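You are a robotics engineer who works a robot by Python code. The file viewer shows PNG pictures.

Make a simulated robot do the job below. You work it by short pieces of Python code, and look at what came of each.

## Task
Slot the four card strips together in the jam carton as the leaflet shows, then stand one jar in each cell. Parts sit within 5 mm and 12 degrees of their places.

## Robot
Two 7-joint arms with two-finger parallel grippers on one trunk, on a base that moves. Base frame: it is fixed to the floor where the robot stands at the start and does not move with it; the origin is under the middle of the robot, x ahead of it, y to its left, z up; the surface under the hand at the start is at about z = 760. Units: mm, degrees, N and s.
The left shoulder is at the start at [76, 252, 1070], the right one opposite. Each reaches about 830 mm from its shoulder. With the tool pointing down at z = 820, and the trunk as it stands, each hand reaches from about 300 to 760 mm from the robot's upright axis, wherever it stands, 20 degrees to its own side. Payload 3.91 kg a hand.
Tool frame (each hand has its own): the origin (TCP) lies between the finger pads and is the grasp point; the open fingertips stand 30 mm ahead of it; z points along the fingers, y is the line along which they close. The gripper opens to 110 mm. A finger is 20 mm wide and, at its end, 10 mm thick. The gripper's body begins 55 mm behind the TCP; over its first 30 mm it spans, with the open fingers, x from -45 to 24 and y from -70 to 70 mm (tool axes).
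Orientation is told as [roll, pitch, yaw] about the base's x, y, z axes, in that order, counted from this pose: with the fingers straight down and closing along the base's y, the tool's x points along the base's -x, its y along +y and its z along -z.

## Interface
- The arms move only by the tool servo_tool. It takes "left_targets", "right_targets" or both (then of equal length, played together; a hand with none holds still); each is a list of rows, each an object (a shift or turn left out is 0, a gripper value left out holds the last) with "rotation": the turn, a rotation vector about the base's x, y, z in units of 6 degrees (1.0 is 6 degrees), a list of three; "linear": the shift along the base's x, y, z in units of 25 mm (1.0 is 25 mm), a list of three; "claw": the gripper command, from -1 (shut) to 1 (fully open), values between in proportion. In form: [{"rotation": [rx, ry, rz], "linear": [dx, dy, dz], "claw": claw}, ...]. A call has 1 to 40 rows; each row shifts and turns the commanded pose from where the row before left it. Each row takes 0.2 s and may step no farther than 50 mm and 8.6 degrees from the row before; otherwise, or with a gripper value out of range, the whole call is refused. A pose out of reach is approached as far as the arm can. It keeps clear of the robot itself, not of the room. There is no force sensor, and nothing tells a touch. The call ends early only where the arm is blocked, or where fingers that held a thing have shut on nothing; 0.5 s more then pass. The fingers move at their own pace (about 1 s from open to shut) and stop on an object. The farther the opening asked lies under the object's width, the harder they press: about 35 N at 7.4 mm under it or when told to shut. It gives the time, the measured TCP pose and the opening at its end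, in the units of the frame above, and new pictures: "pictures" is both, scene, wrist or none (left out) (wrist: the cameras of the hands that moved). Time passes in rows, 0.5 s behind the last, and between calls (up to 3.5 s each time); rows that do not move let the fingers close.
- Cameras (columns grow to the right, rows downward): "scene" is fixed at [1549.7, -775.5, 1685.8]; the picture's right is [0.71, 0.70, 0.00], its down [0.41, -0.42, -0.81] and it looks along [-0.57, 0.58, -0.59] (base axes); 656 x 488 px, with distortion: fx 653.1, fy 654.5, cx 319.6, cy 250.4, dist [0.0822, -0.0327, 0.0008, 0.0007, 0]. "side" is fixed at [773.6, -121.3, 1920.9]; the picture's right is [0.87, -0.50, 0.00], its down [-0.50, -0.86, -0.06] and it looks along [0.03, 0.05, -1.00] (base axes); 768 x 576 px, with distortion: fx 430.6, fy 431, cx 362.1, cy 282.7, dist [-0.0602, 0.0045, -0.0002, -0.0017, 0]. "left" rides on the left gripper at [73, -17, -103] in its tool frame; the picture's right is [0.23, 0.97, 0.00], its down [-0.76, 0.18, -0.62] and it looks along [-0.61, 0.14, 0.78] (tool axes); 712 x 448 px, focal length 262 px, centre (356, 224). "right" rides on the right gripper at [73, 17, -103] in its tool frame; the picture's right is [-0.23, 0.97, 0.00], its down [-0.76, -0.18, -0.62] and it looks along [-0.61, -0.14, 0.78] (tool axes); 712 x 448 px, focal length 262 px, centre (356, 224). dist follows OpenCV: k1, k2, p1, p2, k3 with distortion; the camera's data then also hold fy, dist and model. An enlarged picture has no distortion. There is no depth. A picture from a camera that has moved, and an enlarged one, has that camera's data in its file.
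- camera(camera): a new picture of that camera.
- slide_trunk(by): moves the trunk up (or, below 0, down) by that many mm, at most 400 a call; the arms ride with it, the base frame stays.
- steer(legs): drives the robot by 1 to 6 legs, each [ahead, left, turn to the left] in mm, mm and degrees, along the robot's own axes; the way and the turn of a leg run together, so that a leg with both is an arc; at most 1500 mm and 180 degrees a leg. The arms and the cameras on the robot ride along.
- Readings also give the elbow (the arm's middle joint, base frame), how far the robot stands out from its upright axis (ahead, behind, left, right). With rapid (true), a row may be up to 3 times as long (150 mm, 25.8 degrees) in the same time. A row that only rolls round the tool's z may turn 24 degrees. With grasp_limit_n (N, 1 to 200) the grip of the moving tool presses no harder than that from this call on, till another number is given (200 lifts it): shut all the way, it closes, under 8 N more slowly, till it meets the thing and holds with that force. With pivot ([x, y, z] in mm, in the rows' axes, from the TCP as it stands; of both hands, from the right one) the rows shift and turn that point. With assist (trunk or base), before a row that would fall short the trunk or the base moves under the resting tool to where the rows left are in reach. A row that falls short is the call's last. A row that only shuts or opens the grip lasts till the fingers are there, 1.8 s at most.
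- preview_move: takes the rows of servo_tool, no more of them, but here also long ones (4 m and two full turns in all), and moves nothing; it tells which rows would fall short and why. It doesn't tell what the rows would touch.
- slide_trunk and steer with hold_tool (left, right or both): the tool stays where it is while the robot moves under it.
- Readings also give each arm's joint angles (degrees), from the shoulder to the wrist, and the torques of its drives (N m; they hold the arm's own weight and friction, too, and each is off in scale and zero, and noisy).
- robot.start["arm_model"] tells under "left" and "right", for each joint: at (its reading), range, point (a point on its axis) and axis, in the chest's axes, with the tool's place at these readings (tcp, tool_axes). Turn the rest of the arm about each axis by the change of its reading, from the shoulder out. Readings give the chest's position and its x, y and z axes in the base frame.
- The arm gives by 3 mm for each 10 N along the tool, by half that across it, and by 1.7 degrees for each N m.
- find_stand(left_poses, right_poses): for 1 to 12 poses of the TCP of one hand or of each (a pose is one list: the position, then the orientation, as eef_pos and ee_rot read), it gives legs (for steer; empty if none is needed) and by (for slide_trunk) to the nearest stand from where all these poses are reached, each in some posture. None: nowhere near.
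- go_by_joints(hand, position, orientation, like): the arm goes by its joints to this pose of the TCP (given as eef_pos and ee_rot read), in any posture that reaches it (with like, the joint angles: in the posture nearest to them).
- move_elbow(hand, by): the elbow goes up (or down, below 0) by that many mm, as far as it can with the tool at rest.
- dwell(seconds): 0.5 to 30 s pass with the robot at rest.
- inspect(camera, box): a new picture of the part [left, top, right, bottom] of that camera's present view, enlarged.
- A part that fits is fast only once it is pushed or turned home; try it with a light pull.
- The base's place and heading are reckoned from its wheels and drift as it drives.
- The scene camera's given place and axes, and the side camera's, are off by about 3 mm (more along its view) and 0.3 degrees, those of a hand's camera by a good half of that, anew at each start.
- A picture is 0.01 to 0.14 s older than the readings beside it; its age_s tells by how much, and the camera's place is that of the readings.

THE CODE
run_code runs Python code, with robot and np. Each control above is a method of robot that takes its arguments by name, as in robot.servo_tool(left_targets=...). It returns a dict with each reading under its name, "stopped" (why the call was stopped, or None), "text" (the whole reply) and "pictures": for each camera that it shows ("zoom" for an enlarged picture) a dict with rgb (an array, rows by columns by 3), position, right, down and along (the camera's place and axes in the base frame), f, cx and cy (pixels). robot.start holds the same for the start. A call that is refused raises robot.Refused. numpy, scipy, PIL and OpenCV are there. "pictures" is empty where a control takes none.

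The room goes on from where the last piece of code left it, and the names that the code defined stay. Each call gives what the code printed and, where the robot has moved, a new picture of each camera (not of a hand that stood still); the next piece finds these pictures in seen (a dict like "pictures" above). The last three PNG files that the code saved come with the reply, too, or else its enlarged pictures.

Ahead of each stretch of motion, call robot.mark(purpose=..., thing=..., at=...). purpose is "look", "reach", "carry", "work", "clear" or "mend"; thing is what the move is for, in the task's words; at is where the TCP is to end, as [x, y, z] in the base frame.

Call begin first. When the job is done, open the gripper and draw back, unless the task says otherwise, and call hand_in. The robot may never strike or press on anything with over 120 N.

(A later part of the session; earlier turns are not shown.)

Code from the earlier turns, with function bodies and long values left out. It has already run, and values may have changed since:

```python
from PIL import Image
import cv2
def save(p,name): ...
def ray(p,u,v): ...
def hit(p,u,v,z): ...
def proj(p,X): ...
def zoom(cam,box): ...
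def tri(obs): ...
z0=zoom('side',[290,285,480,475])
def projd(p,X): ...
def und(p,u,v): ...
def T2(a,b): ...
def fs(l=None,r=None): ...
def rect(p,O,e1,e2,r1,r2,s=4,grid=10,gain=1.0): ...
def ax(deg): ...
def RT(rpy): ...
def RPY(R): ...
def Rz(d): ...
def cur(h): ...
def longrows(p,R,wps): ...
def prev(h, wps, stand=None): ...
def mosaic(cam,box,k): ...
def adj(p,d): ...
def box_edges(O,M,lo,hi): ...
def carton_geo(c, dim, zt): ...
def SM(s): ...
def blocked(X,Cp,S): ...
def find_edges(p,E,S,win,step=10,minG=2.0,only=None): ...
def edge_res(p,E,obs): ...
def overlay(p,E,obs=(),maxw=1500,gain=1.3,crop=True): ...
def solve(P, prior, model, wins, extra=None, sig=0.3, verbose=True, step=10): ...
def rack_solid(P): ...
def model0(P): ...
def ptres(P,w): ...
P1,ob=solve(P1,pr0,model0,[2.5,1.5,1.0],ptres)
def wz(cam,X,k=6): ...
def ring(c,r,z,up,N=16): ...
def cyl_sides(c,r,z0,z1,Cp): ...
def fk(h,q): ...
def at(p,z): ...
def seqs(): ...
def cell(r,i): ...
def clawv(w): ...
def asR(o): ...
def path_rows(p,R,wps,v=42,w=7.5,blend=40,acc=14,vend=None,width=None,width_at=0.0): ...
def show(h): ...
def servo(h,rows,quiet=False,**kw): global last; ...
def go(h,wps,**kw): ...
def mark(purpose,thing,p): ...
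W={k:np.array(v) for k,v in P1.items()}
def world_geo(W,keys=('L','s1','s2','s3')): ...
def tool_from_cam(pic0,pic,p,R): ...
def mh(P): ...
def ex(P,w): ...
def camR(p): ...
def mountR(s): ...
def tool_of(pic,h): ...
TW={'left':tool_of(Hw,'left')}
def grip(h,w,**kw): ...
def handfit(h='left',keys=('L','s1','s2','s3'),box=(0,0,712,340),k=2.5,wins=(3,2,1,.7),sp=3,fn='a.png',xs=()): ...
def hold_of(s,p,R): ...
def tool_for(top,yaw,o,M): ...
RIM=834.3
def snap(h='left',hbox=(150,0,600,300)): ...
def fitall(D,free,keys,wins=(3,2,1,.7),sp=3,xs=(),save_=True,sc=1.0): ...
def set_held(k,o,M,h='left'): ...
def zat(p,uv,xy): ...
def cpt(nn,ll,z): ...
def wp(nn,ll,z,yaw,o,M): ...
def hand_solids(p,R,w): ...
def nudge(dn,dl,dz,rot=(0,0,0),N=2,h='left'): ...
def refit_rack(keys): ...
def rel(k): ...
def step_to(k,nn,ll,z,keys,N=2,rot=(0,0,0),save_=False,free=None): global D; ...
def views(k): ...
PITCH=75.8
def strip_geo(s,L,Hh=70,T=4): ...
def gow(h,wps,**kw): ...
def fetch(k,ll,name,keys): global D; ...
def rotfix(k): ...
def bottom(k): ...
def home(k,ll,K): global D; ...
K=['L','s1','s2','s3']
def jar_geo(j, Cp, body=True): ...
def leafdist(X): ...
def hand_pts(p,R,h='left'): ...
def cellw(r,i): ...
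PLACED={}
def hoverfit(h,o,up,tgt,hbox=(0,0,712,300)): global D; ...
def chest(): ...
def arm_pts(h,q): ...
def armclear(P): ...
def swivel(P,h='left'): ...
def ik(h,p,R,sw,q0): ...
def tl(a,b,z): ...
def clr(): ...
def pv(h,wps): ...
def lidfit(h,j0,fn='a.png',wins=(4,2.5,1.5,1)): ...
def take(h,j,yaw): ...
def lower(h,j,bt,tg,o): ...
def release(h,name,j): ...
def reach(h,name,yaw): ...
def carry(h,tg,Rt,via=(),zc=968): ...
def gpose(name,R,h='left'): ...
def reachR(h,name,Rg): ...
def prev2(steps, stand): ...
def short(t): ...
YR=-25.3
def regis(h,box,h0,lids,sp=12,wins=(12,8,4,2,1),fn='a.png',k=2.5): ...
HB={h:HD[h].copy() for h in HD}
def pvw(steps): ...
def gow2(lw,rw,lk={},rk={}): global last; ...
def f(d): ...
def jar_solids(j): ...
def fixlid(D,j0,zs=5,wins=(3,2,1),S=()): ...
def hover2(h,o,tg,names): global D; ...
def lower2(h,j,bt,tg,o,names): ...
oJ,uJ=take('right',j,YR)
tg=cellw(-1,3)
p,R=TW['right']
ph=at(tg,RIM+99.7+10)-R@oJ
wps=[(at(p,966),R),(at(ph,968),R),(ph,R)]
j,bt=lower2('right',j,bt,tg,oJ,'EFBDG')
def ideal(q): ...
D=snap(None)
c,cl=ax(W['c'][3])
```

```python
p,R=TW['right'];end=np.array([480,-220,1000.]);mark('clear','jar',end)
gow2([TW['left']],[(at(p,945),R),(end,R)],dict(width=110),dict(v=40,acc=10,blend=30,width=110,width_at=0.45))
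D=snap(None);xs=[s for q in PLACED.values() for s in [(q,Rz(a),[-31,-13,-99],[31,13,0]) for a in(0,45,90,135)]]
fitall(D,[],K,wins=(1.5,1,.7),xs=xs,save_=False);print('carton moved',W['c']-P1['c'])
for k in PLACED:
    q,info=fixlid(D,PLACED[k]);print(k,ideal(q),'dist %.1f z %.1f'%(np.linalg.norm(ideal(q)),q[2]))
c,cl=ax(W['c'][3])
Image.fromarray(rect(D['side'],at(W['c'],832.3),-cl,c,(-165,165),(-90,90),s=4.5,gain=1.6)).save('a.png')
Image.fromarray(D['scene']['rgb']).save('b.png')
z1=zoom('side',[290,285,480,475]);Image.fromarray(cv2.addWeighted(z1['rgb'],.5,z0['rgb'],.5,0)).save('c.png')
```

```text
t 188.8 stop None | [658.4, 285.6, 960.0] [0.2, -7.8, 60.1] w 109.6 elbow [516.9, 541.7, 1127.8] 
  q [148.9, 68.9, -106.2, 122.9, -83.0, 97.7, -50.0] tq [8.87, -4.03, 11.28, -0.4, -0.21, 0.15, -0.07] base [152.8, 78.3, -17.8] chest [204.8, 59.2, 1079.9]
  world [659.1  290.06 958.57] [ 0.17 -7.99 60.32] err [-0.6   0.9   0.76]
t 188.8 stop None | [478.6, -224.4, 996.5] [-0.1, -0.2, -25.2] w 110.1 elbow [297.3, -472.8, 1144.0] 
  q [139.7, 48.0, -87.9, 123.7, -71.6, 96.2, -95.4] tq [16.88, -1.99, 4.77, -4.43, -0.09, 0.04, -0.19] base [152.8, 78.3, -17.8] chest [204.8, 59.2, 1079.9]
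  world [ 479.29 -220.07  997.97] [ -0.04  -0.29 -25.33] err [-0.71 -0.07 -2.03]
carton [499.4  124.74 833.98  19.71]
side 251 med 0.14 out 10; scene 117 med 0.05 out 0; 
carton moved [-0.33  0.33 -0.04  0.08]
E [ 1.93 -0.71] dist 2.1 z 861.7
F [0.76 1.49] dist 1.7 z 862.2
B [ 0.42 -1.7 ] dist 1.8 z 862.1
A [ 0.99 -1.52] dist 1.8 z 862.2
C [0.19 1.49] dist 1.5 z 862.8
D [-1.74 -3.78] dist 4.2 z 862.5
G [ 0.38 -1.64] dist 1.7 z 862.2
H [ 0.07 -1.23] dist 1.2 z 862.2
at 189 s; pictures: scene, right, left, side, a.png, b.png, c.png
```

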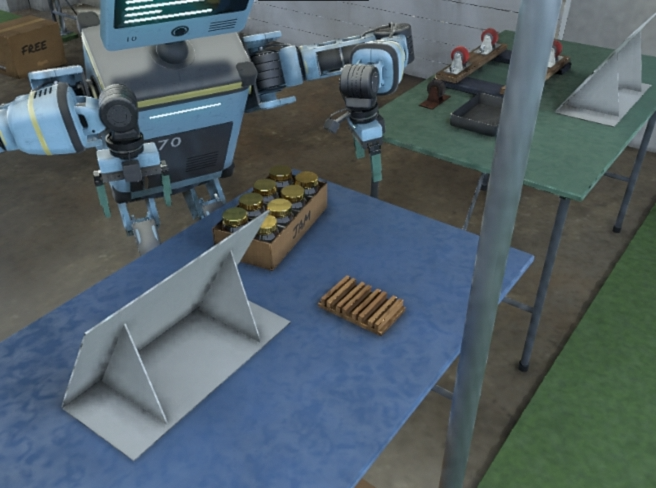

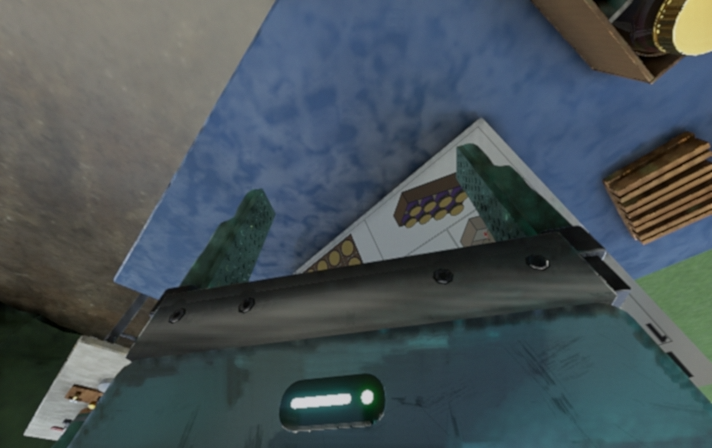

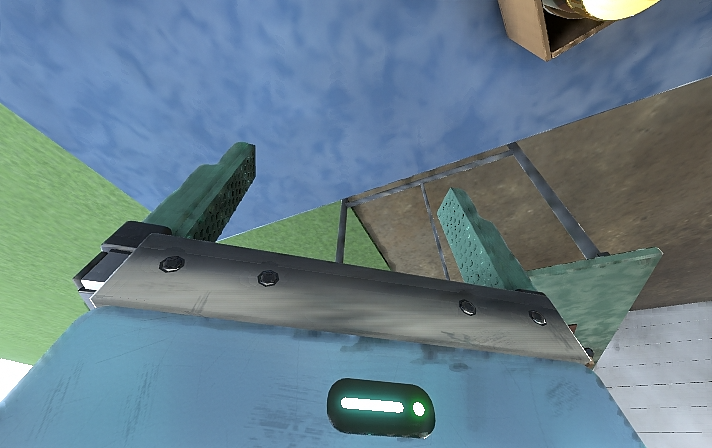

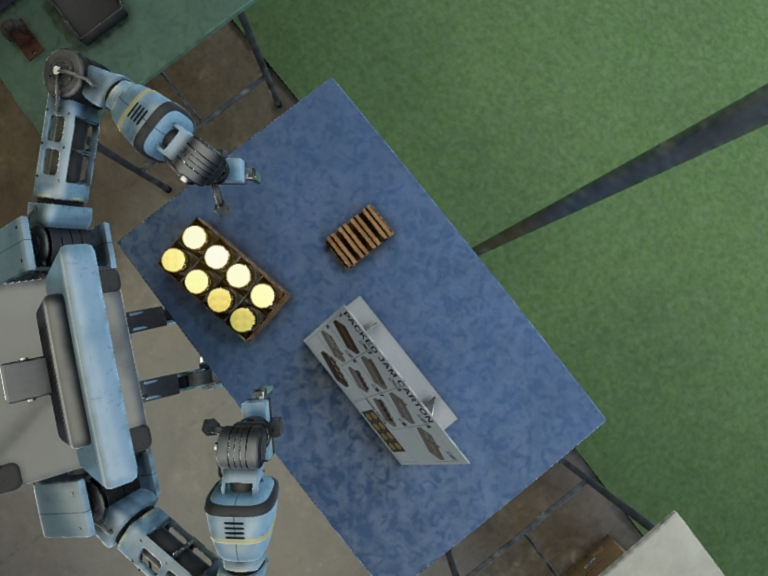

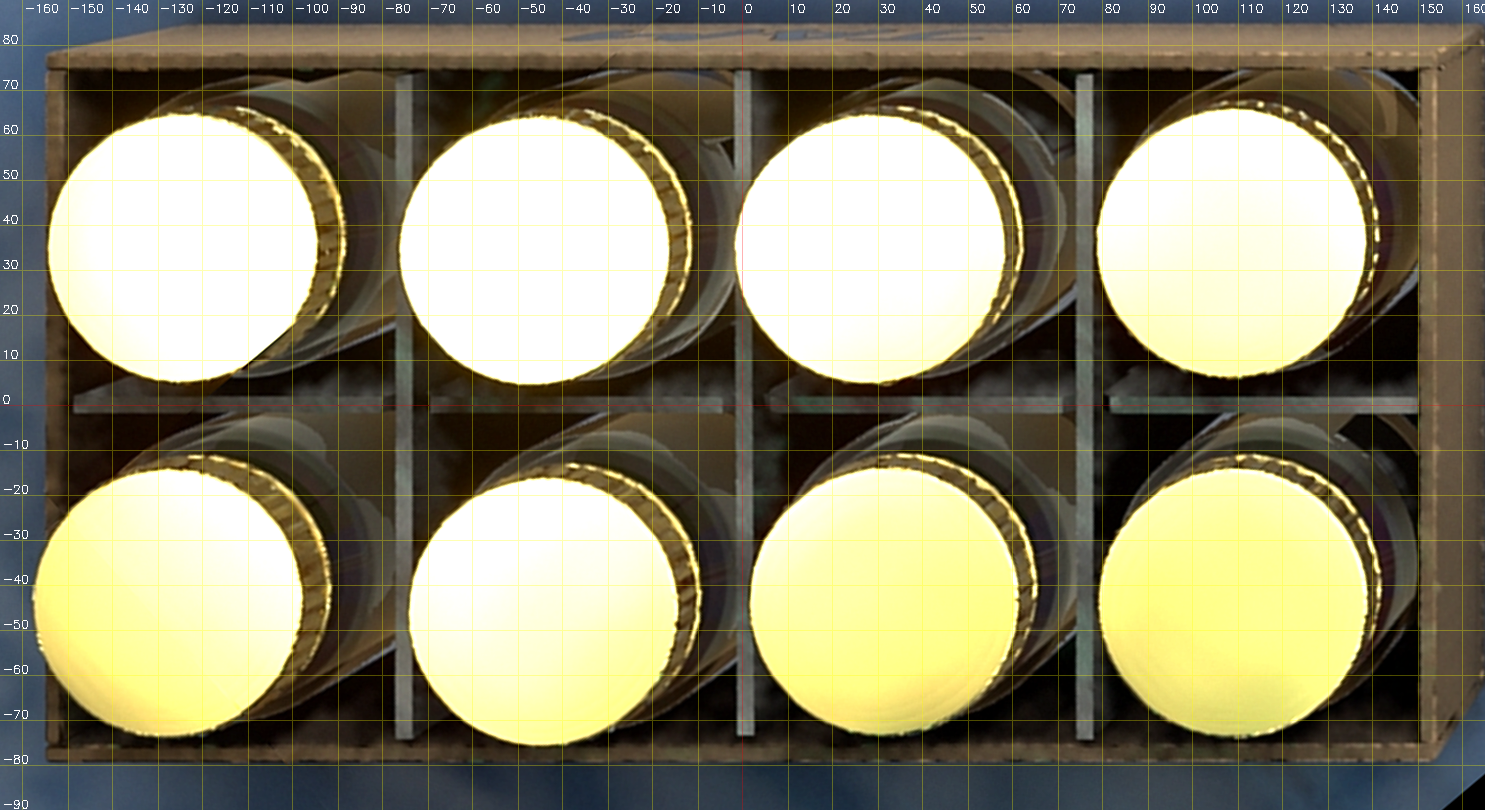

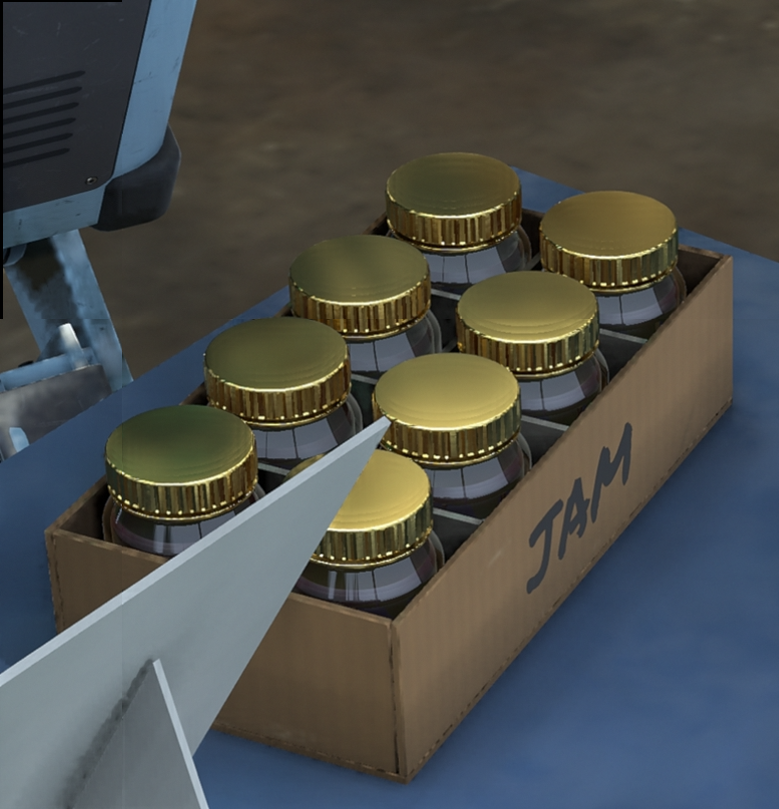

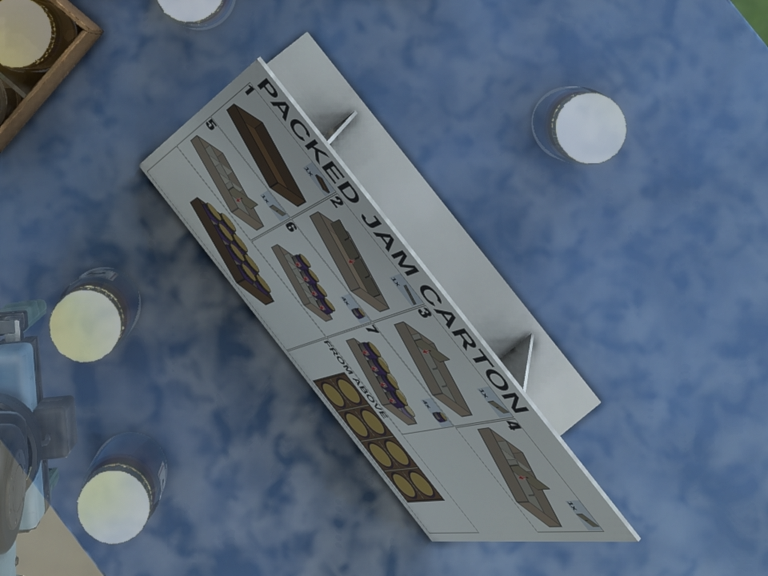

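Request:
hand_in()

```text
Handed in.
```

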